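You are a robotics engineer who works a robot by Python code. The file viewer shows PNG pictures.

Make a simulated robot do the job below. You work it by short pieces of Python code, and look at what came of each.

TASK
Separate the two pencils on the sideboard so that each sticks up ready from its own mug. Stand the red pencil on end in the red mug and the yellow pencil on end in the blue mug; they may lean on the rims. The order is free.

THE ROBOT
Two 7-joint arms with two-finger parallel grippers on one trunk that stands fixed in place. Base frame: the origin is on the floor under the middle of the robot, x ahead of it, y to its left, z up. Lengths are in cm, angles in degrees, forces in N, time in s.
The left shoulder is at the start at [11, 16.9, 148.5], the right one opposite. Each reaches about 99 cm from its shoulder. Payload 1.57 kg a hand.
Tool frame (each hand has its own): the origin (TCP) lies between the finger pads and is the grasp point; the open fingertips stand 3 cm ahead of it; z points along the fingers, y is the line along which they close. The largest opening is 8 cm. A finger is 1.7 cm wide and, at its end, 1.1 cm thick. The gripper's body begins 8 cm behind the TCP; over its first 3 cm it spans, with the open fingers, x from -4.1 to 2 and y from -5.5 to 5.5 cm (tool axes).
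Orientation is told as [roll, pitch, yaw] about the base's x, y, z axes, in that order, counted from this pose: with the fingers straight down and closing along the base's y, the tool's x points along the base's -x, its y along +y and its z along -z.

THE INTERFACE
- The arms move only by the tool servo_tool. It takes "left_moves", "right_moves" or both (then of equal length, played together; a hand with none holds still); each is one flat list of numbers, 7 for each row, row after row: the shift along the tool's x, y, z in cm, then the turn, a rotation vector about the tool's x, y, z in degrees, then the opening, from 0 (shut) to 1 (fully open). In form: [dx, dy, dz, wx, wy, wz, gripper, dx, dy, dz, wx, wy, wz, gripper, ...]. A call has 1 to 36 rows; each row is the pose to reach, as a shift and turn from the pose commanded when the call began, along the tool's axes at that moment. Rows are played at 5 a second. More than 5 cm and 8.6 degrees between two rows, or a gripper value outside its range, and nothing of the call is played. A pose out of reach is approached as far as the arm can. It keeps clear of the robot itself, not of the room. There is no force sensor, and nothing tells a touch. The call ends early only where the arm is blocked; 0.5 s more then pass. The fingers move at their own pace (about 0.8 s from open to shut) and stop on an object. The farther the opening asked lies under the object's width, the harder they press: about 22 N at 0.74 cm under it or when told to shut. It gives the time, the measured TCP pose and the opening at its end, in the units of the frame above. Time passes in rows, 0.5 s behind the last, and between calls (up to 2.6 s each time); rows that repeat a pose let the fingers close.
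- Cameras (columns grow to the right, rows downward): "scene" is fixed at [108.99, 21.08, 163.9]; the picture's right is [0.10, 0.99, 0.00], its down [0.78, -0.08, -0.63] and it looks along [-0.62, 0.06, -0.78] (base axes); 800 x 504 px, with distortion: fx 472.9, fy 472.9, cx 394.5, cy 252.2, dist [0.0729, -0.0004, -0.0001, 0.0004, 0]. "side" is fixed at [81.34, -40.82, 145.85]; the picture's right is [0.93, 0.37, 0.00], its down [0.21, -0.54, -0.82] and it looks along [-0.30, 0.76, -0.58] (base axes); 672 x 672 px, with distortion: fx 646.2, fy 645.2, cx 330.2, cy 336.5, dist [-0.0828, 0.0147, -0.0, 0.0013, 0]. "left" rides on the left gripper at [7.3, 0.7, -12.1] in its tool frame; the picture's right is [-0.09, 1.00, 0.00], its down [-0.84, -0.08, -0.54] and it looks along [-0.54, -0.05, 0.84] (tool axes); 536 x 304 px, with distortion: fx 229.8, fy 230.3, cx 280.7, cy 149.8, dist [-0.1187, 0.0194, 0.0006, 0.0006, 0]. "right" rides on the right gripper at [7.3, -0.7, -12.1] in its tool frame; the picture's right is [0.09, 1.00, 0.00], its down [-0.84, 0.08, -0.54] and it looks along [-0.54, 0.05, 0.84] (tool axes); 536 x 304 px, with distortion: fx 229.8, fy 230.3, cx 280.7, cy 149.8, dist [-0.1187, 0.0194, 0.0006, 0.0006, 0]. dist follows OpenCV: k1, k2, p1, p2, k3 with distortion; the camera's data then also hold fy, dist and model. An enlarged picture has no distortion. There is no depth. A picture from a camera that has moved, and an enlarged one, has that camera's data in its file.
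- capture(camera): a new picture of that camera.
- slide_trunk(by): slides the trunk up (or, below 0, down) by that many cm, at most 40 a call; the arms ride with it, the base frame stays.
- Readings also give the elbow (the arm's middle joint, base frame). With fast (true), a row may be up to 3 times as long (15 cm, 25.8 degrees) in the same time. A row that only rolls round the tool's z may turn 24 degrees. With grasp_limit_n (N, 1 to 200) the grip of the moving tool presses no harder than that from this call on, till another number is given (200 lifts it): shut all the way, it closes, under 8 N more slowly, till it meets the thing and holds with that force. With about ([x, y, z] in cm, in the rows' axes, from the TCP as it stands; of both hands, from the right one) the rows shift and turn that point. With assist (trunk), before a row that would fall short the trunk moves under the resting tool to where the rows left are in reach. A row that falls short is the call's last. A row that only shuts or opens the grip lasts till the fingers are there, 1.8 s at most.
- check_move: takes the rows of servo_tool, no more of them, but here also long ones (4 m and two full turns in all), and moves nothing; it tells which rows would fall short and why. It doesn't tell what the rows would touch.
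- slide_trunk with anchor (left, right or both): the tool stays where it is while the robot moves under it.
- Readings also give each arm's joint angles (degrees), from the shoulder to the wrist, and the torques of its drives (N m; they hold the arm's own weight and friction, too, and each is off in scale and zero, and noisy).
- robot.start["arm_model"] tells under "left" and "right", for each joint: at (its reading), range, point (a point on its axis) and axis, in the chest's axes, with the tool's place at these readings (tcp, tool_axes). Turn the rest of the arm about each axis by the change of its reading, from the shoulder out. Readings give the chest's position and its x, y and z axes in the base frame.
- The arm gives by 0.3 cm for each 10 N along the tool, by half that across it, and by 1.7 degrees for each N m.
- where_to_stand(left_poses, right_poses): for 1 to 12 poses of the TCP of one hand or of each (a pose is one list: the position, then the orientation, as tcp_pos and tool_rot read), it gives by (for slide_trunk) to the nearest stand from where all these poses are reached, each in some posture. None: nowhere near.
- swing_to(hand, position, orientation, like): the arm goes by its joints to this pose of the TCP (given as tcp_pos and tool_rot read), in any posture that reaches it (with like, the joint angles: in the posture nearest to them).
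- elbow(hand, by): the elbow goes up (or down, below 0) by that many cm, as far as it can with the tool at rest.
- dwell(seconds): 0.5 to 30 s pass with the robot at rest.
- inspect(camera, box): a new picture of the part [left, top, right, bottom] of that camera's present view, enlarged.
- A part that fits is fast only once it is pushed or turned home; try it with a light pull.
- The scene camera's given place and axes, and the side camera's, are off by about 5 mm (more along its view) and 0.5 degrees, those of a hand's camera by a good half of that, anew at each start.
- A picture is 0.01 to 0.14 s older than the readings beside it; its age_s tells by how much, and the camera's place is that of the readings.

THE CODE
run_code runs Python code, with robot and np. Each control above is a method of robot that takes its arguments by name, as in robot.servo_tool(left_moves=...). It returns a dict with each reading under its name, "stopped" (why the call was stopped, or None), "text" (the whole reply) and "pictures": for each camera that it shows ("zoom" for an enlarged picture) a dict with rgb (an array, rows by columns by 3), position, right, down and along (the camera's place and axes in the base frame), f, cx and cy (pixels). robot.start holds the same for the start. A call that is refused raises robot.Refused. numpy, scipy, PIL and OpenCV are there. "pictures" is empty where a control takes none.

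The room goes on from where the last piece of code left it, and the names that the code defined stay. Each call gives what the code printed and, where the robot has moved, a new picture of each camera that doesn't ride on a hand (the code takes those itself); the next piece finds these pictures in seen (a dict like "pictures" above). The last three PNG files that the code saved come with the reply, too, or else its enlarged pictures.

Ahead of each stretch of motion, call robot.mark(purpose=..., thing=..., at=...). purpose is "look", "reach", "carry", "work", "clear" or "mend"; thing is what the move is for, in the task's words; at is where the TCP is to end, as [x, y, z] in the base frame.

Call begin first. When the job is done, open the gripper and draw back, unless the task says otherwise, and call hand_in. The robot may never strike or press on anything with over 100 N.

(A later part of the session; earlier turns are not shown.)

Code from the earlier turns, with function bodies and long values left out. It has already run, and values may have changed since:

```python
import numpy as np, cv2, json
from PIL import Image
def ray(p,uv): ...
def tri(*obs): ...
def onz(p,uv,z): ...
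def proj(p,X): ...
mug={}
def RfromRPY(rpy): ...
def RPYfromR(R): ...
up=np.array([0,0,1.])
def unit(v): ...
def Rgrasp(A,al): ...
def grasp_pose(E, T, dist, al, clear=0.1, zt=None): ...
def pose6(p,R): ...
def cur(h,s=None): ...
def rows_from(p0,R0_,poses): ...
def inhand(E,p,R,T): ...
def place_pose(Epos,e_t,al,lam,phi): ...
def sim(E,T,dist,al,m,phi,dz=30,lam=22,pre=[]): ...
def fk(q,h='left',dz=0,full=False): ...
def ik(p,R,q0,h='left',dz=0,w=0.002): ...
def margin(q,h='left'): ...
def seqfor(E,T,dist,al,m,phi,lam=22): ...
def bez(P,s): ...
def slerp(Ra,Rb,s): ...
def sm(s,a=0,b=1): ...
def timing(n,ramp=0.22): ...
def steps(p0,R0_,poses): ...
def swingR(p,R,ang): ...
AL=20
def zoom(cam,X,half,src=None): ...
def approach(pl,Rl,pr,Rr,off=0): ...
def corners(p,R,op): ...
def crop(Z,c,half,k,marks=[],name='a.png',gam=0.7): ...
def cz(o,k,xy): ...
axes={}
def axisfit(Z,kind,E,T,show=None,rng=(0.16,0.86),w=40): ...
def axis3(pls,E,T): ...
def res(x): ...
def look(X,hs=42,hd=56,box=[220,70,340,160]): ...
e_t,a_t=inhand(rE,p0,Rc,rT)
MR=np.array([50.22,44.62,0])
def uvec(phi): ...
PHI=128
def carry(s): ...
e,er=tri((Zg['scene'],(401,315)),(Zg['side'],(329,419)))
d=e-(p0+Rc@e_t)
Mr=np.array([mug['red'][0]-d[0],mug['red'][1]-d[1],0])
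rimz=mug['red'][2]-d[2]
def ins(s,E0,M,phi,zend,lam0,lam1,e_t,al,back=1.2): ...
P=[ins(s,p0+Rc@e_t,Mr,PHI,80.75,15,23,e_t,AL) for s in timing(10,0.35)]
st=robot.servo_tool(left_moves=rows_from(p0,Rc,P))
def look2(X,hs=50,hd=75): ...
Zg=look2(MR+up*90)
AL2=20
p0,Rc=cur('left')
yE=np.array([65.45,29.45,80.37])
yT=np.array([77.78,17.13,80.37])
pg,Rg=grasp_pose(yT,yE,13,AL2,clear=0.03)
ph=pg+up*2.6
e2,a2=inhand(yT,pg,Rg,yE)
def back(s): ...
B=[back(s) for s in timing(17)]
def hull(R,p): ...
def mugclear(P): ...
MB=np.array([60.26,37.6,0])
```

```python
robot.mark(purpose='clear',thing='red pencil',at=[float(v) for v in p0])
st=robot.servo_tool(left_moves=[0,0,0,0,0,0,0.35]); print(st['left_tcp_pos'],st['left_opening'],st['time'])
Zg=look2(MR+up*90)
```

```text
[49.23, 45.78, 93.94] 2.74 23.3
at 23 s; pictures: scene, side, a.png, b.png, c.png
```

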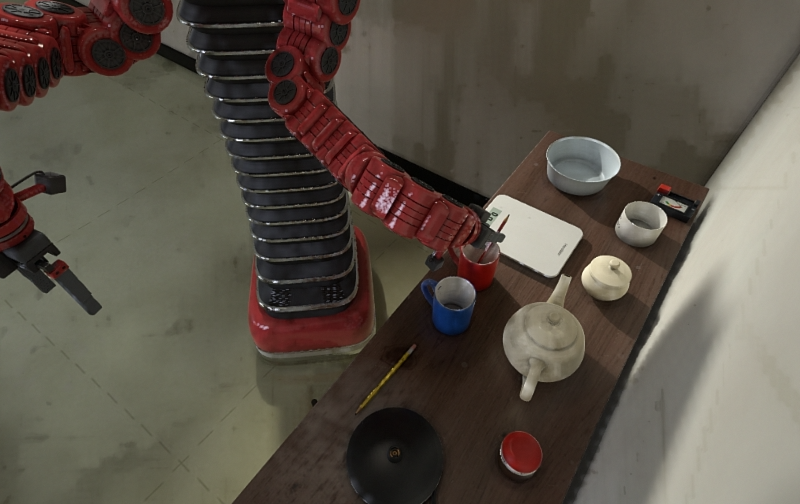

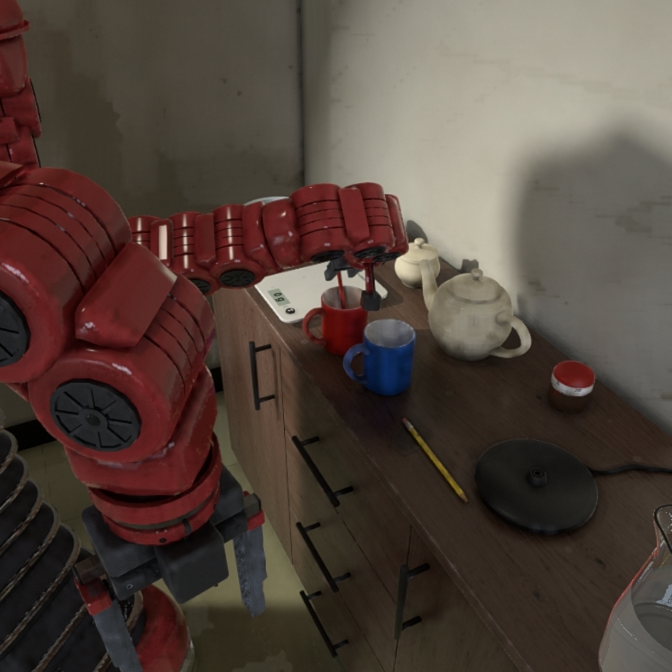

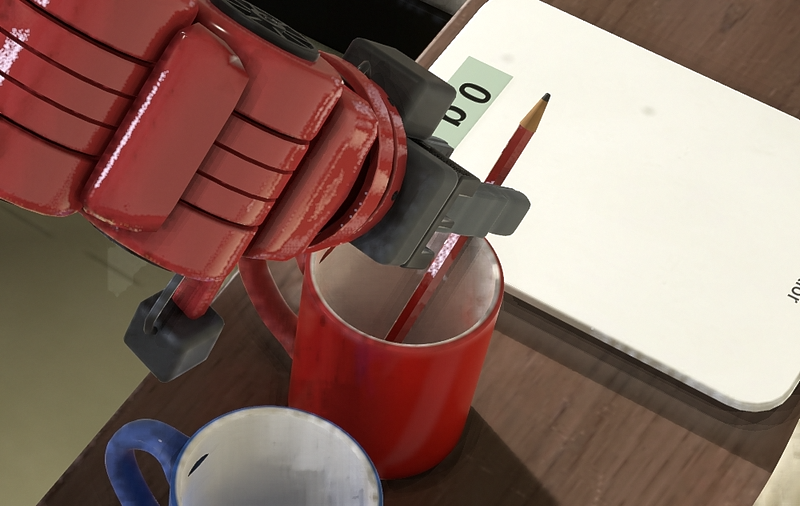

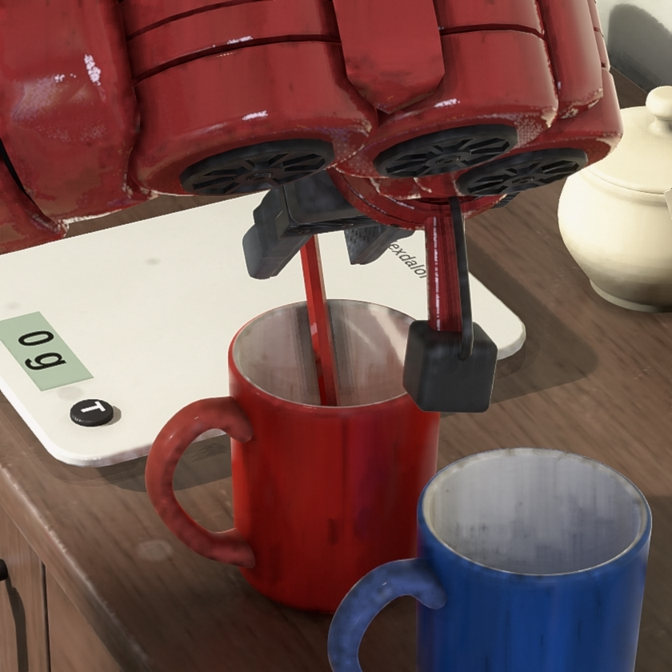

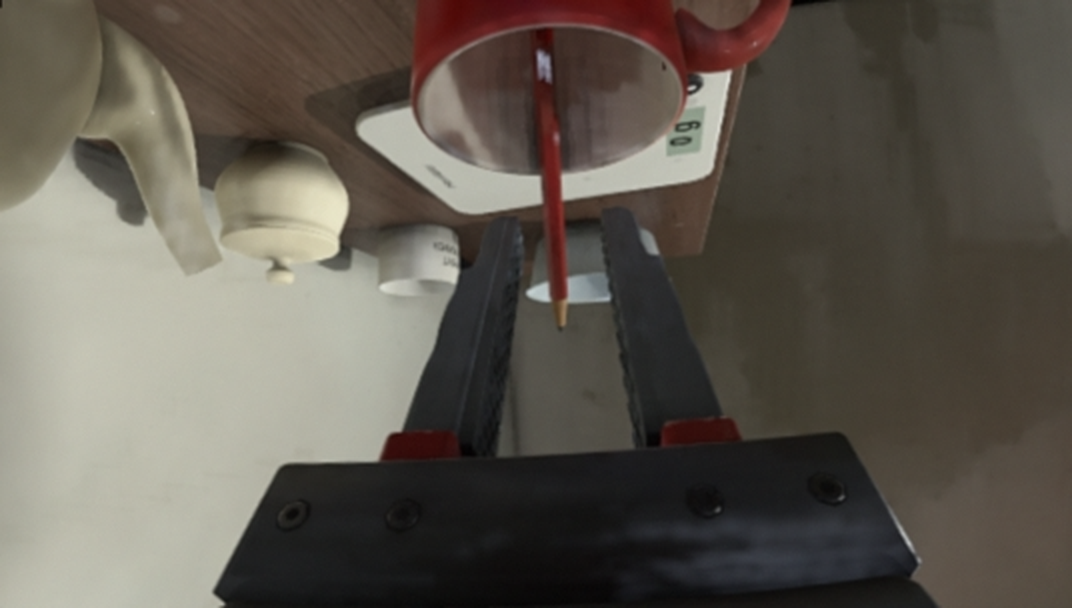

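```python
p0,Rc=cur('left')
def back(s): return bez([p0,p0-Rc[:,2]*9+up*2,ph+np.array([-0.5,0.5,14]),ph],s),slerp(Rc,Rg,sm(s,0.08,0.95)),0.35
B=[back(s) for s in timing(18)]
print(steps(p0,Rc,B),mugclear(B))
kw=dict(left_moves=rows_from(p0,Rc,B))
t=robot.check_move(**kw)['text'];print(t)
if t.startswith('every row'):
    robot.mark(purpose='reach',thing='yellow pencil',at=[float(v) for v in pg])
    st=robot.servo_tool(**kw); print(st['text']); print(np.array(pose6(ph,Rg)))
    Zg=look(pg-up*2+np.array([2,-2,0]),hs=50,hd=70,box=[200,30,360,190])
```

```text
(np.float64(2.39), np.float64(7.63)) [1.9, 2.7, 3.8, 4.8, 5.4, 6.1, 5.9, 5.7, 5.3, 4.9, 4.3, 5.0, 6.3, 7.9, 6.7, 5.1, 4.1, 3.8]
every row is in reach
time: 27.7
left_tcp_pos: [68.56, 26.45, 85.92]
left_tool_rot: [-0.2, 20.0, 135.0]
left_opening: 2.74
left_joint angles: [-22.1, 18.0, 30.7, 11.3, 52.4, -34.1, 120.6]
left_joint torques: [0.36, 11.82, 4.42, 1.91, 0.77, 0.1, -0.02]
left_elbow: [43.5, 27.38, 107.16]
right_tcp_pos: [64.26, -22.46, 106.8]
right_tool_rot: [0.1, 0.3, -31.8]
right_opening: 8.01
right_joint angles: [57.6, 37.5, -31.7, 4.8, 22.8, -39.3, 46.8]
right_joint torques: [-0.57, 8.5, 3.3, 3.78, -0.05, 0.0, -0.04]
right_elbow: [45.08, -27.51, 129.0]
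left joints allow a turn about the tool's z of: [300.0, -70.0]
trunk travel left (down, up): [-64.3, 24.7]
chest position: [0.35, -0.12, 124.23]
chest axes: [[1.0, 0.0001, -0.0032], [-0.0001, 1.0, 0.0001], [0.0032, -0.0001, 1.0]]
[ 68.42  26.48  85.74   0.    20.   135.02]
at 28 s; pictures: scene, side, a.png, b.png, c.png
```

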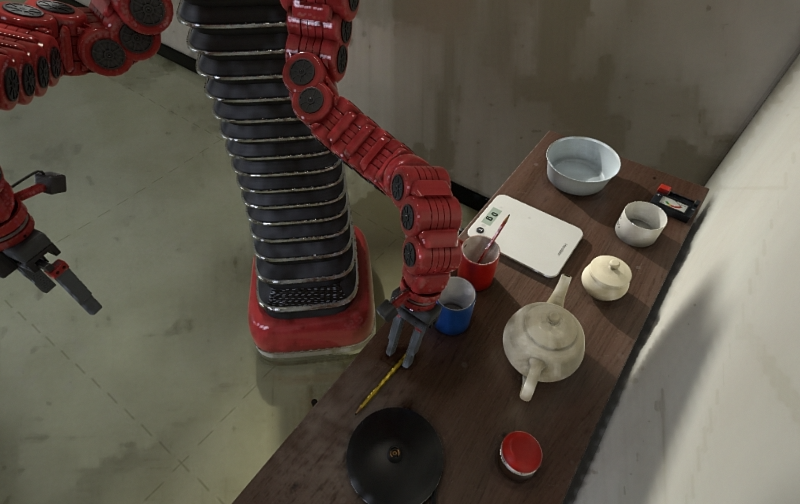

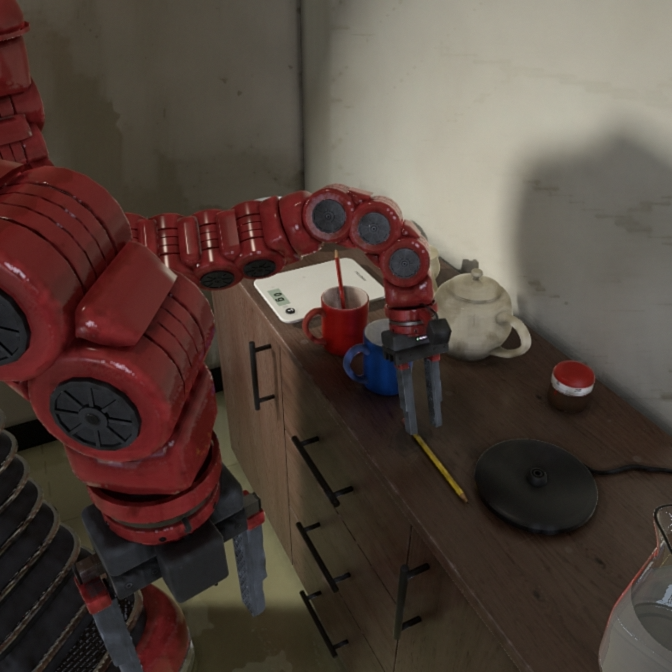

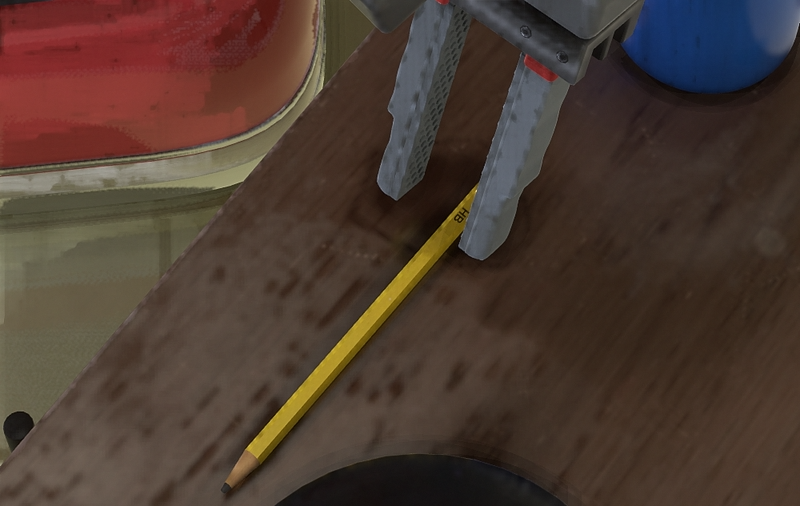

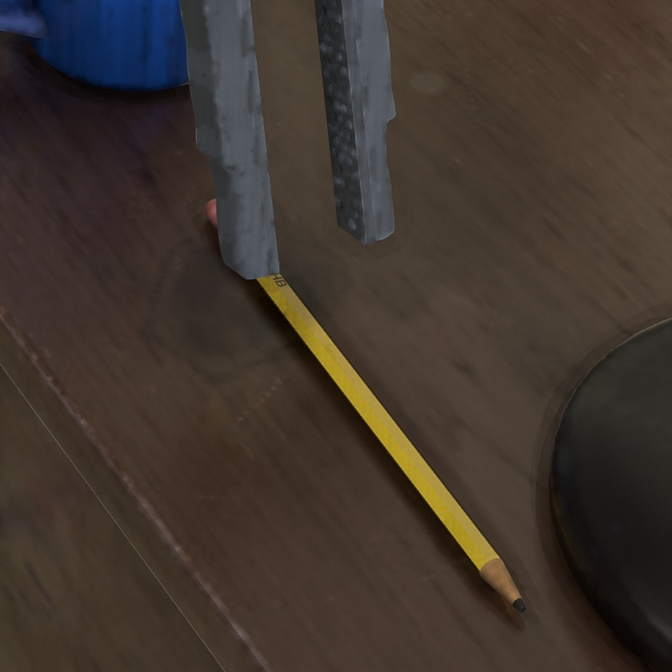

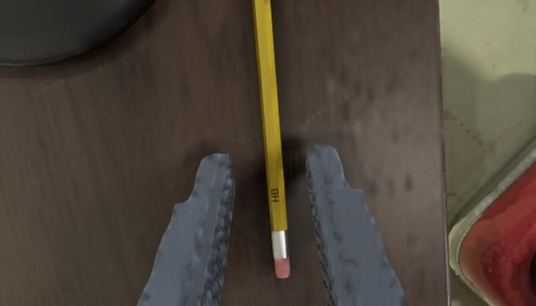

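```python
p0,Rc=cur('left')
pg2=pg+Rg[:,1]*0.05
P=[(p0+(pg2-p0)*s,slerp(Rc,Rg,s),0.35) for s in (0.25,0.62,0.9,1)]
kw=dict(left_moves=rows_from(p0,Rc,P))
print(robot.check_move(**kw)['text'])
robot.mark(purpose='reach',thing='yellow pencil',at=[float(v) for v in pg2])
st=robot.servo_tool(**kw); print(st['text']); print(np.array(pose6(pg2,Rg)))
Zg=look(pg-up*2,box=[220,60,340,170])
```

```text
every row is in reach
time: 29.1
left_tcp_pos: [68.37, 26.43, 83.13]
left_tool_rot: [-0.2, 20.0, 134.9]
left_opening: 2.74
left_joint angles: [-21.7, 17.3, 29.7, 10.7, 52.2, -32.7, 119.3]
left_joint torques: [0.04, 12.19, 4.38, 2.29, 0.59, 0.17, -0.03]
left_elbow: [43.06, 27.41, 105.56]
right_tcp_pos: [64.26, -22.49, 106.79]
right_tool_rot: [0.1, 0.3, -31.8]
right_opening: 8.01
right_joint angles: [57.7, 37.5, -31.7, 4.9, 22.8, -39.3, 46.8]
right_joint torques: [-0.34, 8.38, 3.32, 3.18, -0.01, -0.03, -0.03]
right_elbow: [45.18, -27.63, 128.75]
left joints allow a turn about the tool's z of: [290.0, -80.0]
trunk travel left (down, up): [-64.3, 24.7]
chest position: [0.36, -0.11, 124.23]
chest axes: [[1.0, 0.0, -0.0032], [0.0, 1.0, 0.0001], [0.0032, -0.0001, 1.0]]
[ 68.39  26.44  83.14   0.    20.   135.02]
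at 29 s; pictures: scene, side, a.png, b.png, c.png
```

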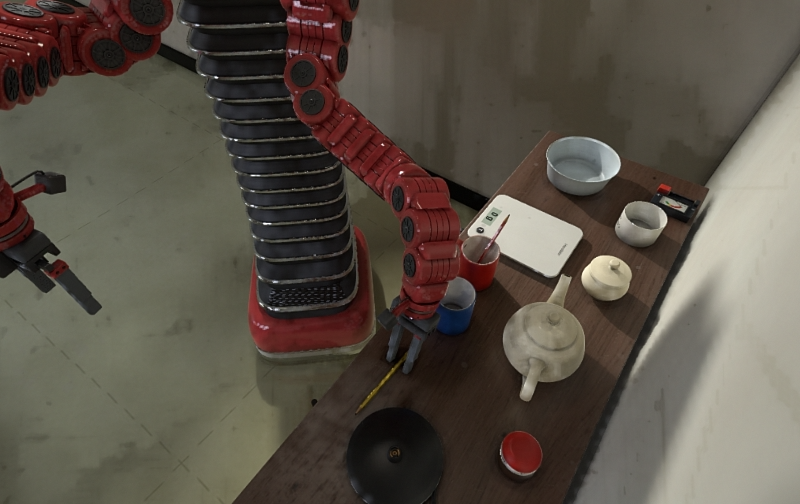

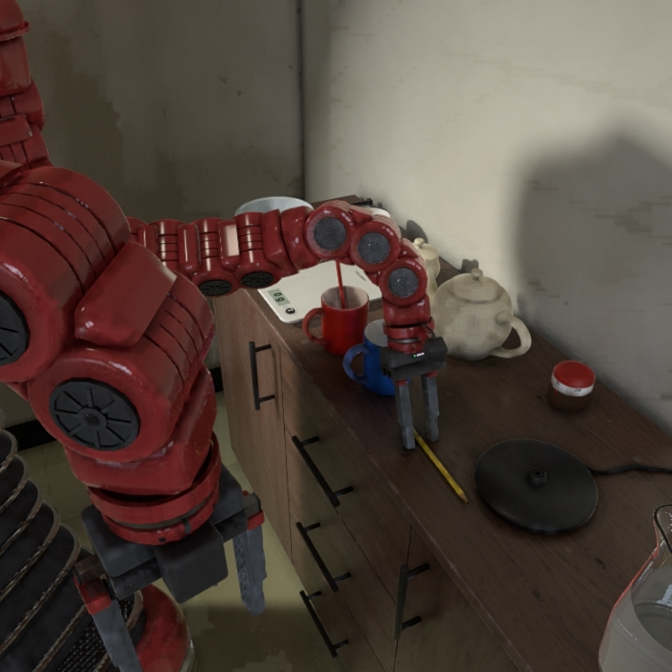

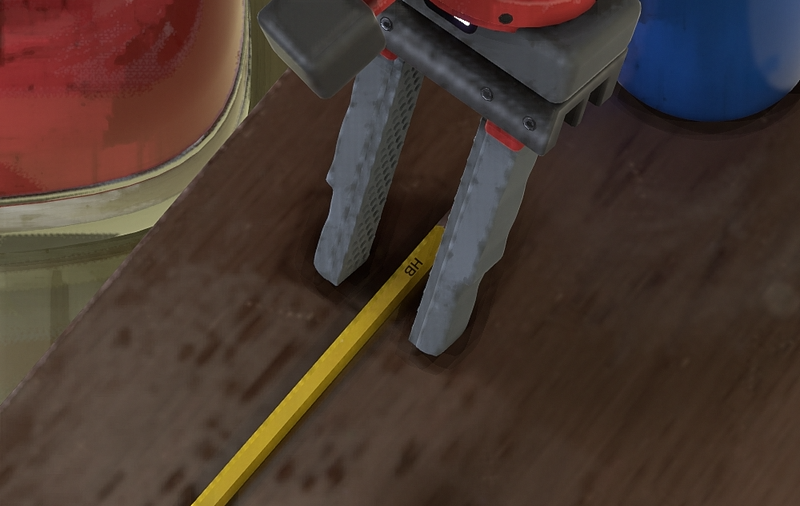

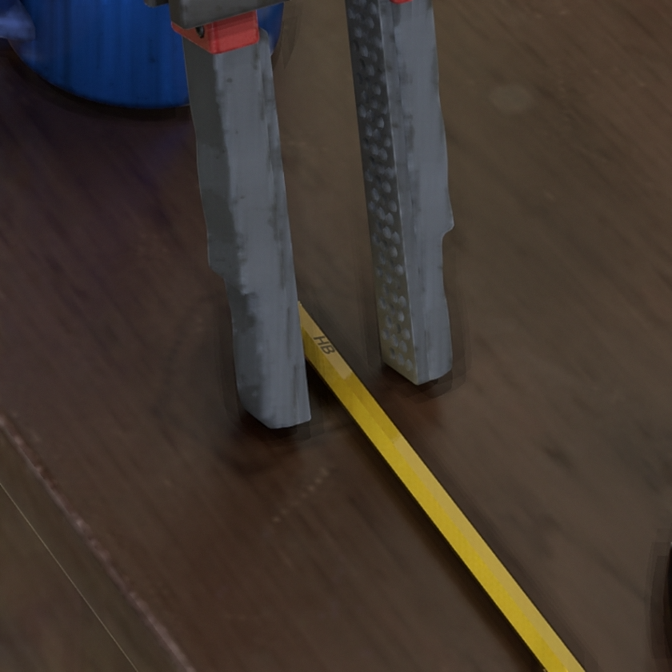

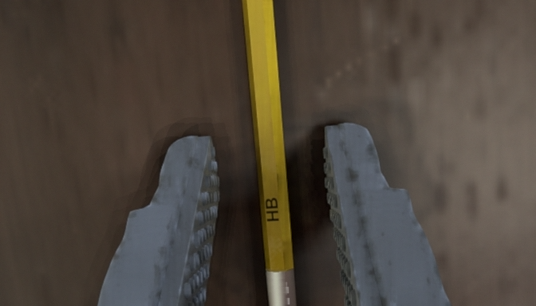

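```python
zc=np.mean([tri((Zg['scene'],a),(Zg['side'],b))[0][2] for a,b in (((336,286),(311,421)),((408,340),(418,385)))])
low=zc-1.7*np.sin(np.radians(20)); print('lowest corner (cam frame)',low,'pencil axis',axes['yel'][0][2])
if low<axes['yel'][0][2]-0.15:
    robot.mark(purpose='reach',thing='yellow pencil',at=[float(v) for v in pg2])
    st=robot.servo_tool(left_moves=[0,0,0,0,0,0,0],grasp_limit_n=15); print(st['left_tcp_pos'],st['left_opening'],st['time'])
    Zg=look(pg-up*2+np.array([2,-2,0]),hs=50,hd=70,box=[200,30,360,190])
    p0,Rc=cur('left'); e2,a2=inhand(yT,p0,Rc,yE); print(e2,a2)
    PHI2=110
    ph2,Rh2=place_pose(MB+0.5*uvec(PHI2)+up*91.9,e2,AL2,15,PHI2)
    def carry2(s): return bez([p0,p0+up*13+np.array([2,-2,0]),ph2+np.array([3.5,-4.5,4]),ph2],s),slerp(Rc,Rh2,sm(s,0.08,1)),0.0
    P=[carry2(s) for s in timing(19)]
    for p,R,g in P[::2]: print(np.array(pose6(p,R)),'end',p+R@e2)
    print(steps(p0,Rc,P),mugclear(P))
    I=[ins(s,ph2+Rh2@e2,MB,PHI2,80.65,15,23,e2,AL2) for s in timing(10,.35)]
    W=[(I[-1][0]-I[-1][1][:,2]*k+up*k/3,I[-1][1],.35) for k in (4,8,12)]
    print(robot.check_move(left_moves=rows_from(p0,Rc,P+I+W))['text'])
```

```text
lowest corner (cam frame) 79.50393803593886 pencil axis 79.73990374838831
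[68.34, 26.47, 83.11] 0.66 30.2
[11.52 -0.07  7.16] [0.94 0.   0.35]
[ 68.41  26.4   83.57   0.2   20.2  135.1 ] end [77.85 17.06 80.83]
[ 68.68  26.2   86.83   0.18  20.14 135.08] end [78.11 16.86 84.08]
[ 68.48  26.67  91.5   -0.8   15.66 133.48] end [77.57 17.34 87.72]
[ 67.7   27.89  95.91  -2.55   5.35 130.19] end [75.83 18.87 89.87]
[ 66.47  29.66  99.79  -3.97  -8.62 126.24] end [73.03 21.68 91.01]
[ 64.95  31.79 102.92  -4.45 -23.95 122.01] end [69.53 25.65 91.73]
[ 63.28  34.08 105.1   -3.68 -38.29 117.52] end [65.89 30.23 92.36]
[ 61.62  36.32 106.11  -1.78 -49.3  113.05] end [62.71 34.51 92.72]
[ 60.26  38.1  105.88  -0.19 -54.48 110.31] end [60.65 37.33 92.34]
[ 59.77  38.74 105.44   0.   -55.   110.  ] end [60.09 38.07 91.9 ]
(np.float64(2.38), np.float64(7.99)) [3.2, 3.6, 4.8, 6.7, 9.2, 8.9, 8.4, 8.3, 8.7, 9.6, 10.4, 11.4, 12.4, 13.2, 13.8, 13.9, 13.7, 13.5, 13.3]
every row is in reach
at 30 s; pictures: scene, side, a.png, b.png, c.png
```

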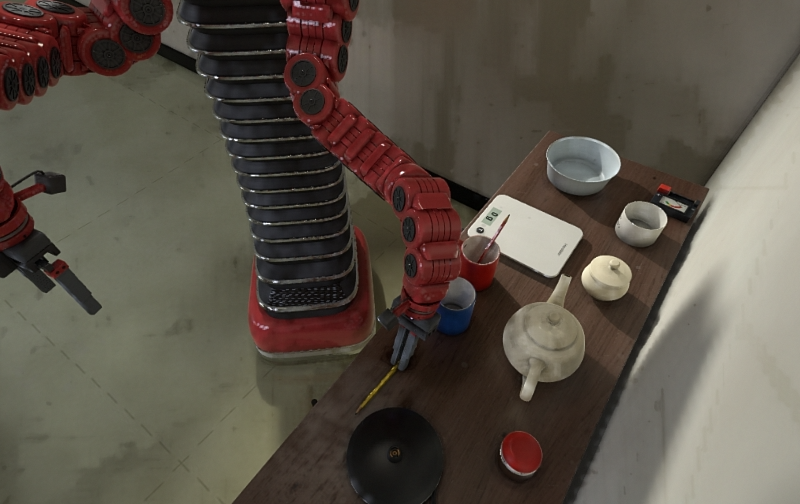

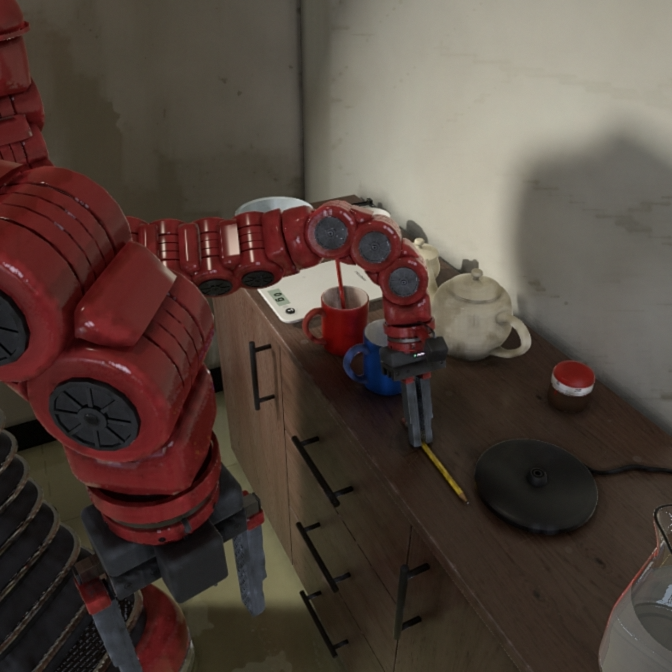

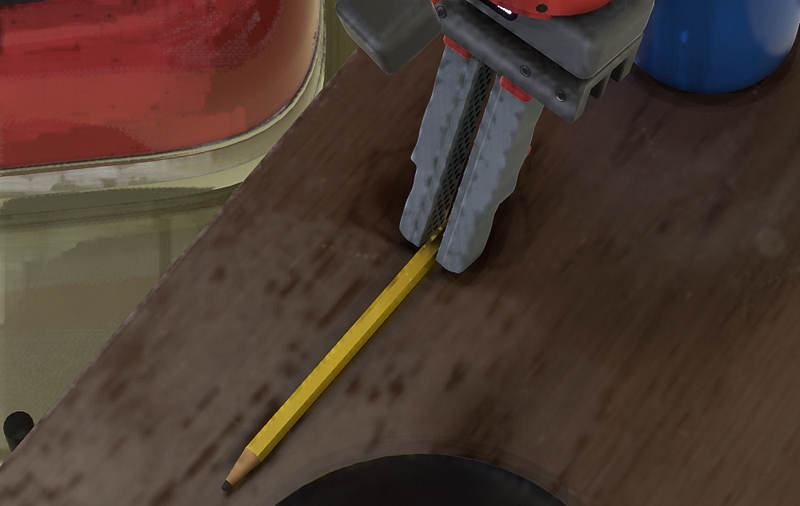

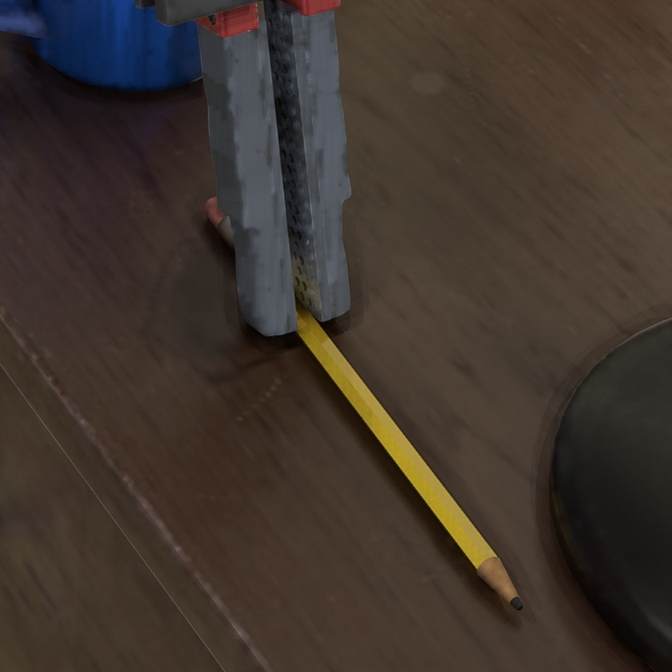

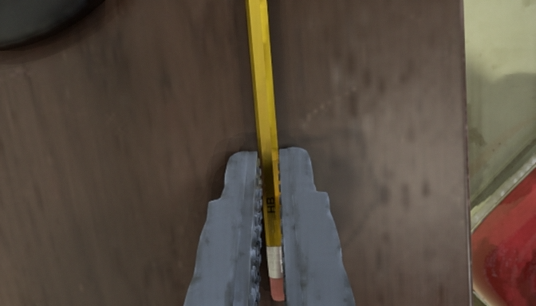

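```python
robot.mark(purpose='carry',thing='yellow pencil',at=[float(v) for v in I[-1][0]])
st=robot.servo_tool(left_moves=rows_from(p0,Rc,P)); print(st['text']); print(np.array(pose6(ph2,Rh2)))
Zg=look2(MB+up*95,65,95)
```

```text
time: 34.5
left_tcp_pos: [59.79, 38.61, 105.55]
left_tool_rot: [-0.3, -55.2, 110.3]
left_opening: 0.66
left_joint angles: [-44.7, 31.8, 28.9, 1.7, -60.5, -33.5, 85.9]
left_joint torques: [0.1, 10.41, -1.39, 2.64, -1.45, 0.12, -0.07]
left_elbow: [48.67, 10.96, 119.87]
right_tcp_pos: [64.3, -22.5, 106.81]
right_tool_rot: [0.1, 0.3, -31.8]
right_opening: 8.01
right_joint angles: [57.4, 37.4, -31.5, 5.1, 22.7, -39.5, 46.9]
right_joint torques: [-0.46, 8.63, 3.19, 3.53, 0.09, 0.0, -0.08]
right_elbow: [45.46, -27.38, 128.42]
left joints allow a turn about the tool's z of: [270.0, -90.0]
trunk travel left (down, up): [-64.3, 24.7]
chest position: [0.39, -0.11, 123.89]
chest axes: [[1.0, 0.0, -0.0034], [0.0, 1.0, 0.0005], [0.0034, -0.0005, 1.0]]
[ 59.77  38.74 105.44   0.   -55.   110.  ]
at 34 s; pictures: scene, side, a.png, b.png, c.png
```

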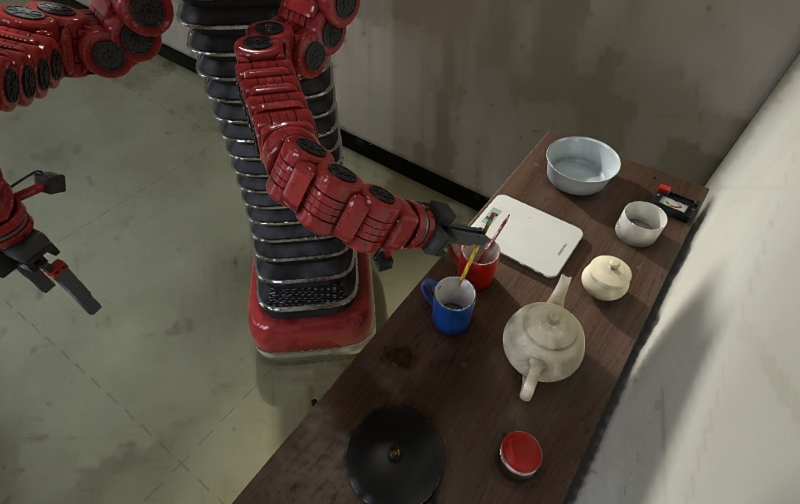

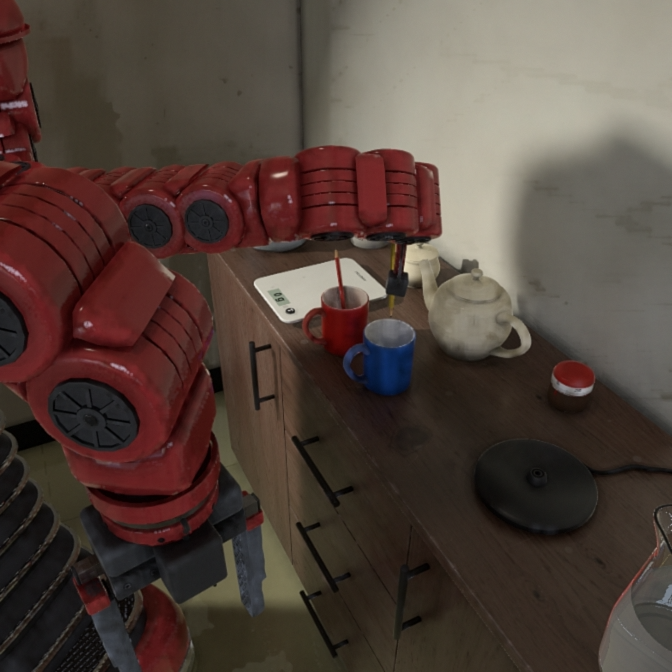

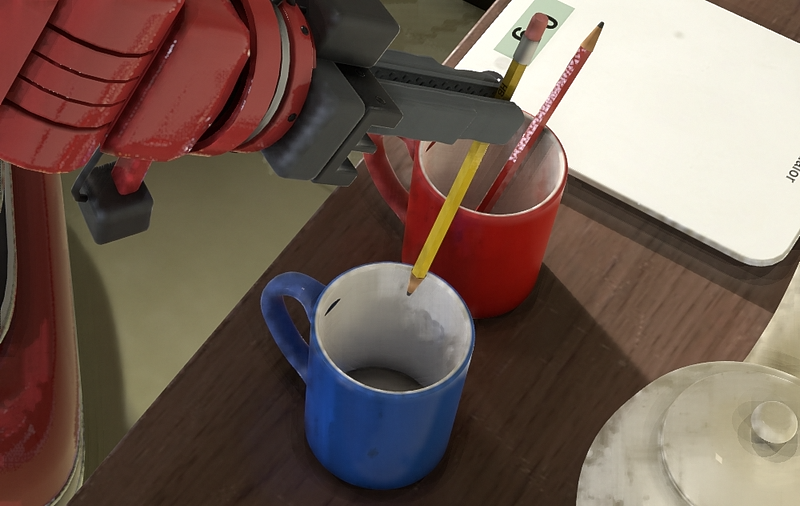

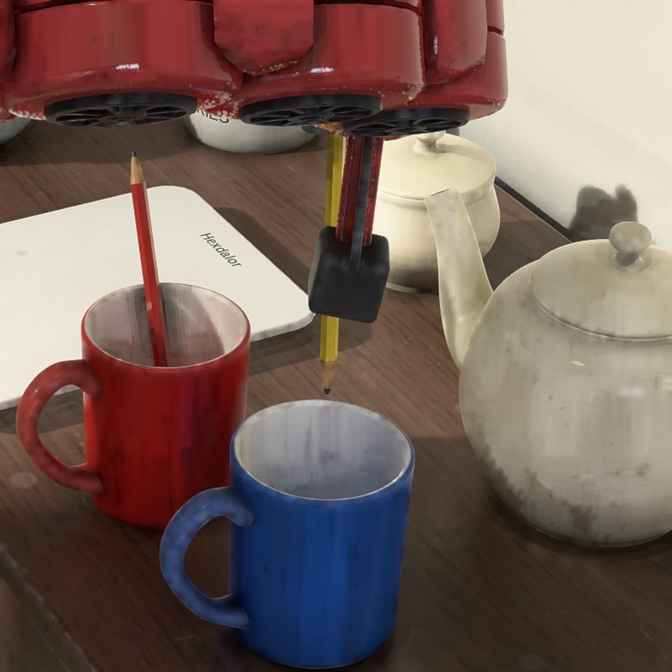

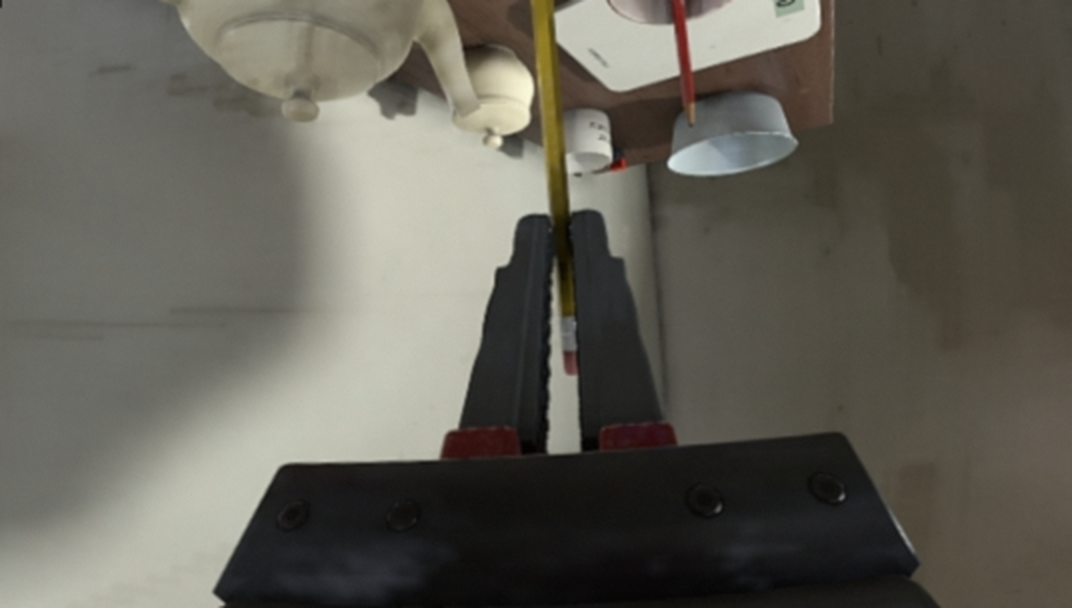

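```python
p0,Rc=cur('left')
e,er=tri((Zg['scene'],(408,294)),(Zg['side'],(327,393))); print('end (cam)',e,er,'pred',p0+Rc@e2,'mug',mug['blue'])
rt,er=tri((Zg['scene'],(602,23)),(Zg['side'],(134,152))); print('red tip',rt,er,'from centre',np.hypot(*(rt[:2]-mug['red'][:2])))
for c in ('scene','side'):
    a=np.linspace(0,2*np.pi,40); v=Zg[c]['rgb'].copy()
    for m in mug.values():
        for u_,v_ in proj(Zg[c],np.stack([m[0]+m[3]*np.cos(a),m[1]+m[3]*np.sin(a),0*a+m[2]],1)): cv2.circle(v,(int(round(u_)),int(round(v_))),1,(0,255,0),-1)
    Image.fromarray(v).save(c+'.png')
d=e-(p0+Rc@e2); print('cam-robot',d)
Mb=np.array([mug['blue'][0]-d[0],mug['blue'][1]-d[1],0]); rimz=mug['blue'][2]-d[2]; print(Mb,rimz)
P=[ins(s,p0+Rc@e2,Mb,PHI2,rimz-9.05,15,23,e2,AL2) for s in timing(10,0.35)]
for p,R,g in P:
    E=p+R@e2; a=R@a2; q=E+a*(rimz-E[2])/a[2]
    print(np.array(pose6(p,R)),'end',E,'at rim',round((q-Mb)@uvec(PHI2),2))
print(mugclear(P),robot.check_move(left_moves=rows_from(p0,Rc,P))['text'])
```

```text
end (cam) [60.01 38.21 91.71] [0.16, 0.16] pred [60.13 37.99 92.01] mug [60.16 37.75 89.14  3.92]
red tip [46.23 50.67 94.61] [0.17, 0.17] from centre 7.059500087100432
cam-robot [-0.13  0.21 -0.3 ]
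[60.28 37.53  0.  ] 89.4362340449018
[ 59.79  38.72 105.1    0.   -54.76 110.  ] end [60.14 37.99 91.57] at rim -0.09
[ 59.76  38.82 103.89   0.   -54.1  110.  ] end [60.15 37.95 90.37] at rim 0.17
[ 59.73  38.89 102.23  -0.   -53.14 110.  ] end [60.2  37.8  88.73] at rim 0.49
[ 59.73  38.89 100.51   0.   -52.07 110.  ] end [60.28 37.57 87.03] at rim 0.8
[ 59.74  38.84  98.9    0.   -51.   110.  ] end [60.38 37.29 85.45] at rim 1.09
[ 59.76  38.78  97.39   0.   -49.93 110.  ] end [60.49 36.99 83.97] at rim 1.39
[ 59.77  38.75  95.98   0.   -48.86 110.  ] end [60.58 36.72 82.6 ] at rim 1.75
[ 59.76  38.76  94.77   0.   -47.9  110.  ] end [60.65 36.52 81.43] at rim 2.14
[ 59.74  38.81  93.97   0.   -47.24 110.  ] end [60.69 36.43 80.66] at rim 2.47
[ 59.73  38.84  93.69   0.   -47.   110.  ] end [60.69 36.41 80.39] at rim 2.6
[13.0, 11.7, 10.1, 8.3, 6.7, 5.1, 3.7, 2.4, 1.6, 1.3] every row is in reach
at 34 s; pictures: scene, side, scene.png, side.png
```

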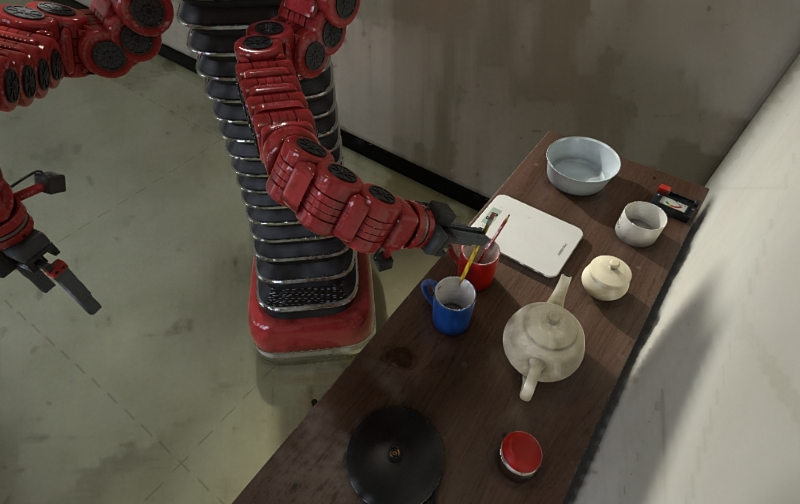

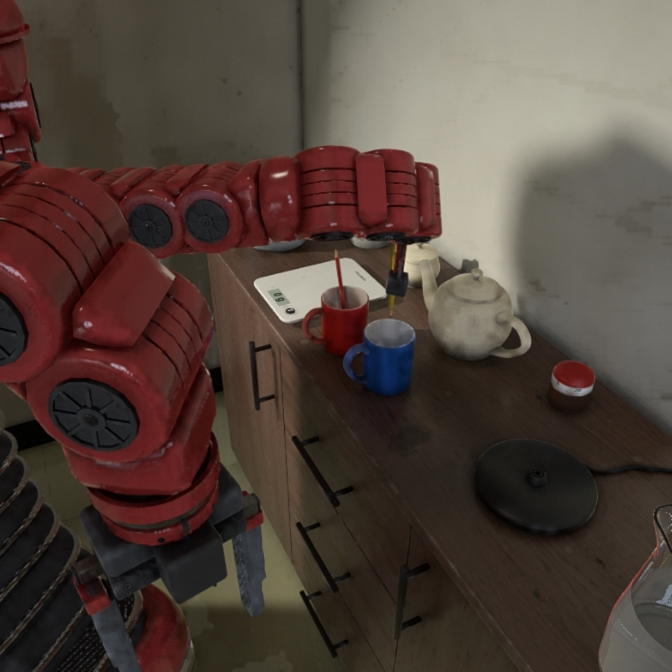

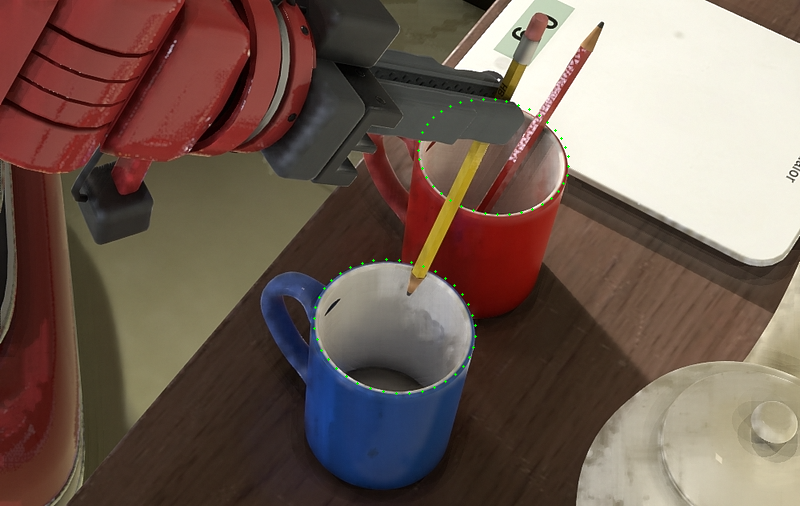

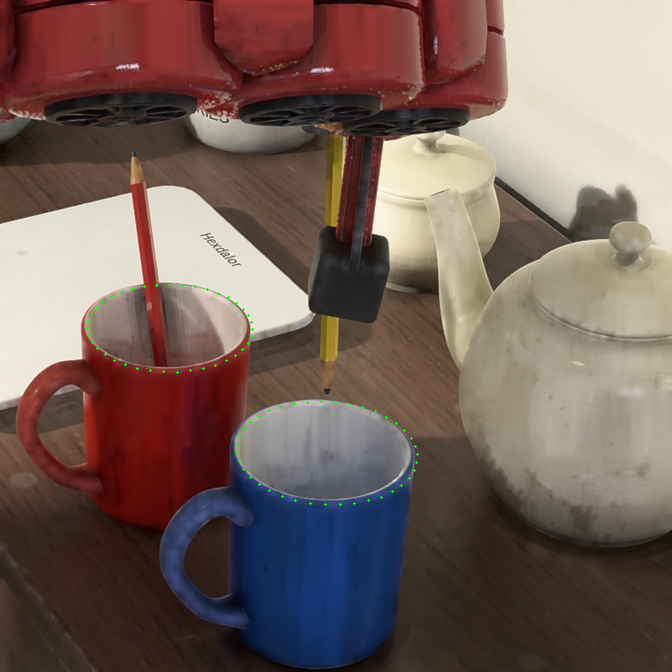

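```python
P=[ins(s,p0+Rc@e2,Mb,PHI2,rimz-8.85,15,24,e2,AL2,back=1.3) for s in timing(10,0.35)]
kw=dict(left_moves=rows_from(p0,Rc,P)); t=robot.check_move(**kw)['text']; print(t)
if t.startswith('every row'):
    robot.mark(purpose='carry',thing='yellow pencil',at=[float(v) for v in P[-1][0]])
    st=robot.servo_tool(**kw); print(st['text']); print(np.array(pose6(*P[-1][:2])))
    Zg=look2(MB+up*90)
```

```text
every row is in reach
time: 36.9
left_tcp_pos: [59.53, 38.97, 93.74]
left_tool_rot: [0.0, -46.0, 110.0]
left_opening: 0.66
left_joint angles: [-43.4, 31.6, 31.0, -2.2, -50.3, -28.9, 96.2]
left_joint torques: [0.13, 9.67, -1.3, 2.45, -1.18, -0.13, -0.04]
left_elbow: [48.33, 13.51, 116.48]
right_tcp_pos: [64.3, -22.51, 106.8]
right_tool_rot: [0.1, 0.3, -31.8]
right_opening: 8.01
right_joint angles: [57.1, 37.6, -31.1, 5.1, 23.2, -39.7, 46.9]
right_joint torques: [-0.05, 8.43, 3.38, 3.36, -0.01, -0.03, -0.03]
right_elbow: [45.41, -27.45, 128.23]
left joints allow a turn about the tool's z of: [280.0, -80.0]
trunk travel left (down, up): [-63.9, 25.1]
chest position: [0.36, -0.03, 123.53]
chest axes: [[1.0, 0.0, -0.0033], [0.0, 1.0, 0.0005], [0.0033, -0.0005, 1.0]]
[ 59.68  38.97  93.84  -0.   -46.   110.  ]
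at 37 s; pictures: scene, side, a.png, b.png, c.png
```

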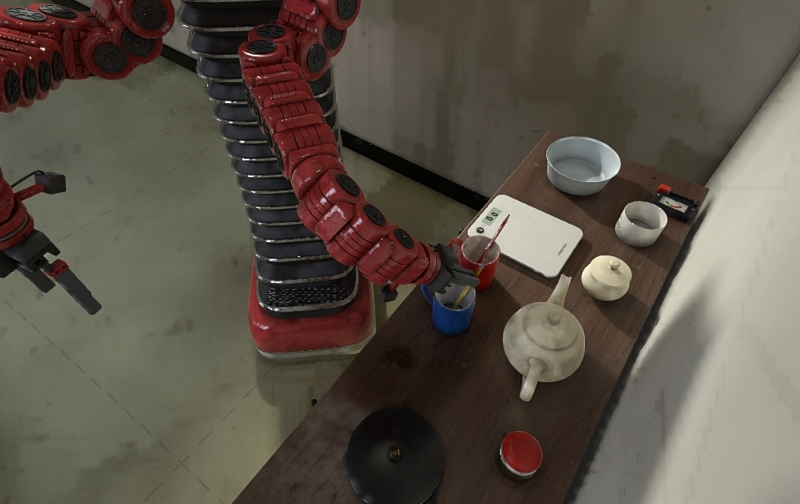

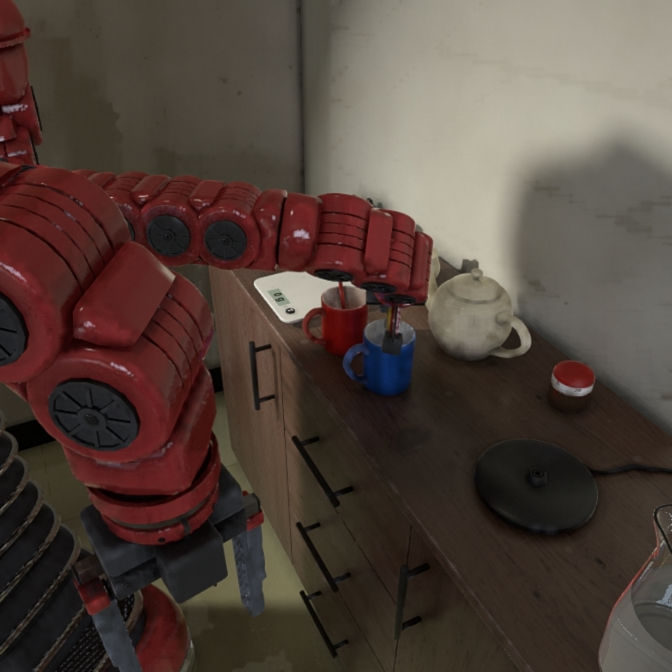

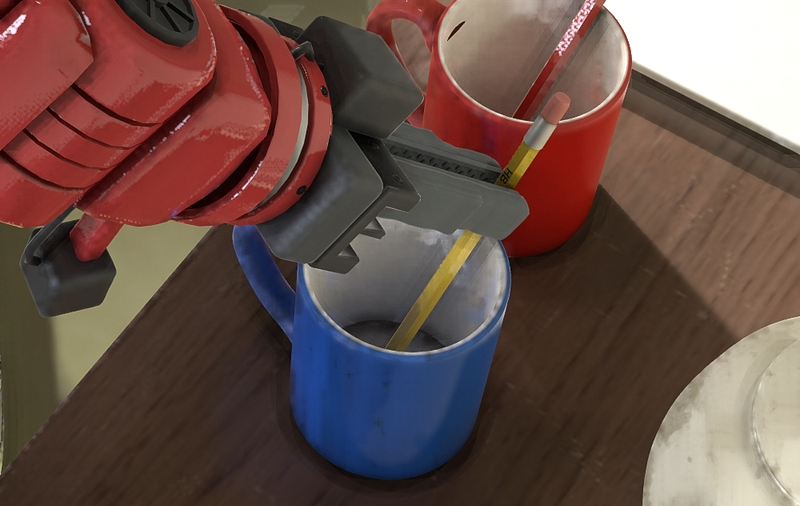

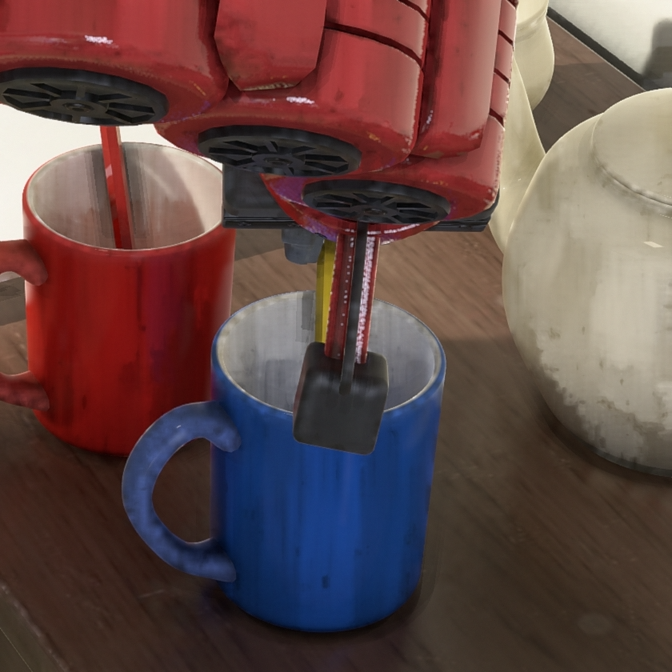

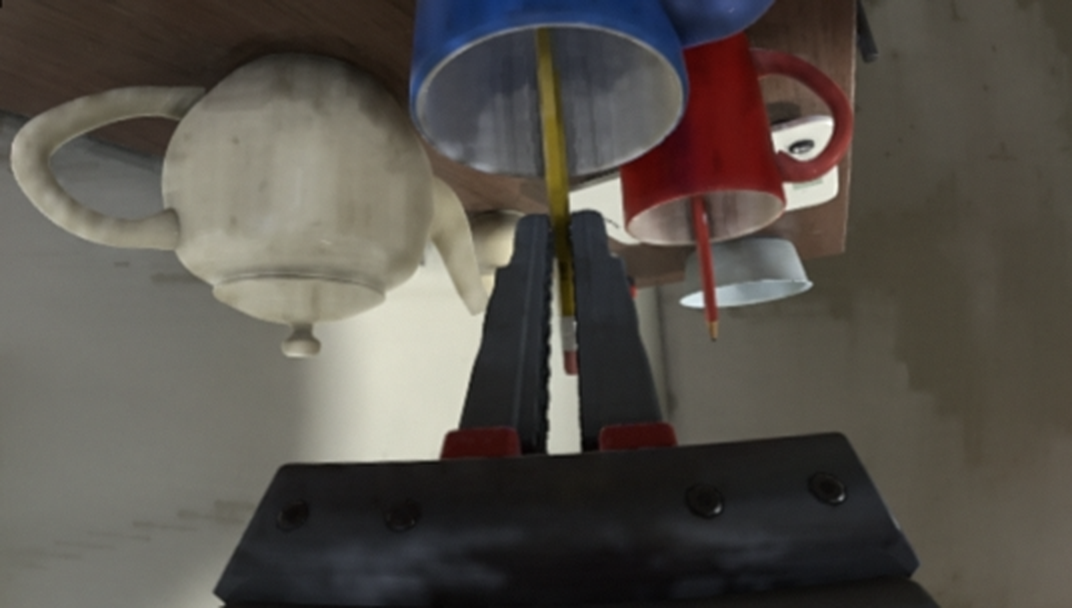

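```python
p0,Rc=cur('left')
pf=np.array([64.0,25.5,104.5]); Rf=RfromRPY([0,-28,110])
W=[(p0,Rc,0.35)]+[(bez([p0,p0-Rc[:,2]*9,pf],s),slerp(Rc,Rf,sm(s,0.2,1)),0.35+0.65*sm(s,0.2,0.8)) for s in timing(10,0.35)]
print(steps(p0,Rc,W),mugclear(W))
kw=dict(left_moves=rows_from(p0,Rc,W)); t=robot.check_move(**kw)['text']; print(t)
if t.startswith('every row'):
    robot.mark(purpose='clear',thing='yellow pencil',at=[float(v) for v in pf])
    st=robot.servo_tool(**kw); print(st['text'])
    Zg=look2((MB+MR)/2+up*89,55,85)
```

```text
(np.float64(2.38), np.float64(4.43)) [1.3, 1.7, 2.7, 4.2, 5.6, 7.0, 8.6, 10.6, 12.5, 13.7, 14.2]
every row is in reach
time: 40.0
left_tcp_pos: [63.96, 25.53, 104.54]
left_tool_rot: [-0.2, -28.0, 109.9]
left_opening: 7.93
left_joint angles: [-42.3, 35.8, 24.0, 2.0, -43.3, -37.2, 90.3]
left_joint torques: [0.86, 11.87, -3.04, 2.56, -0.76, 0.12, -0.01]
left_elbow: [49.35, 8.8, 125.65]
right_tcp_pos: [64.27, -22.52, 106.81]
right_tool_rot: [0.1, 0.3, -31.8]
right_opening: 8.01
right_joint angles: [56.5, 37.7, -30.7, 5.2, 23.6, -40.0, 46.9]
right_joint torques: [-0.2, 8.41, 3.45, 3.3, -0.05, -0.06, -0.05]
right_elbow: [45.26, -27.29, 128.02]
left joints allow a turn about the tool's z of: [260.0, -80.0]
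trunk travel left (down, up): [-63.9, 25.1]
chest position: [0.51, -0.27, 122.85]
chest axes: [[1.0, 0.0, -0.0033], [0.0, 1.0, 0.0007], [0.0033, -0.0007, 1.0]]
at 40 s; pictures: scene, side, a.png, b.png, c.png
```

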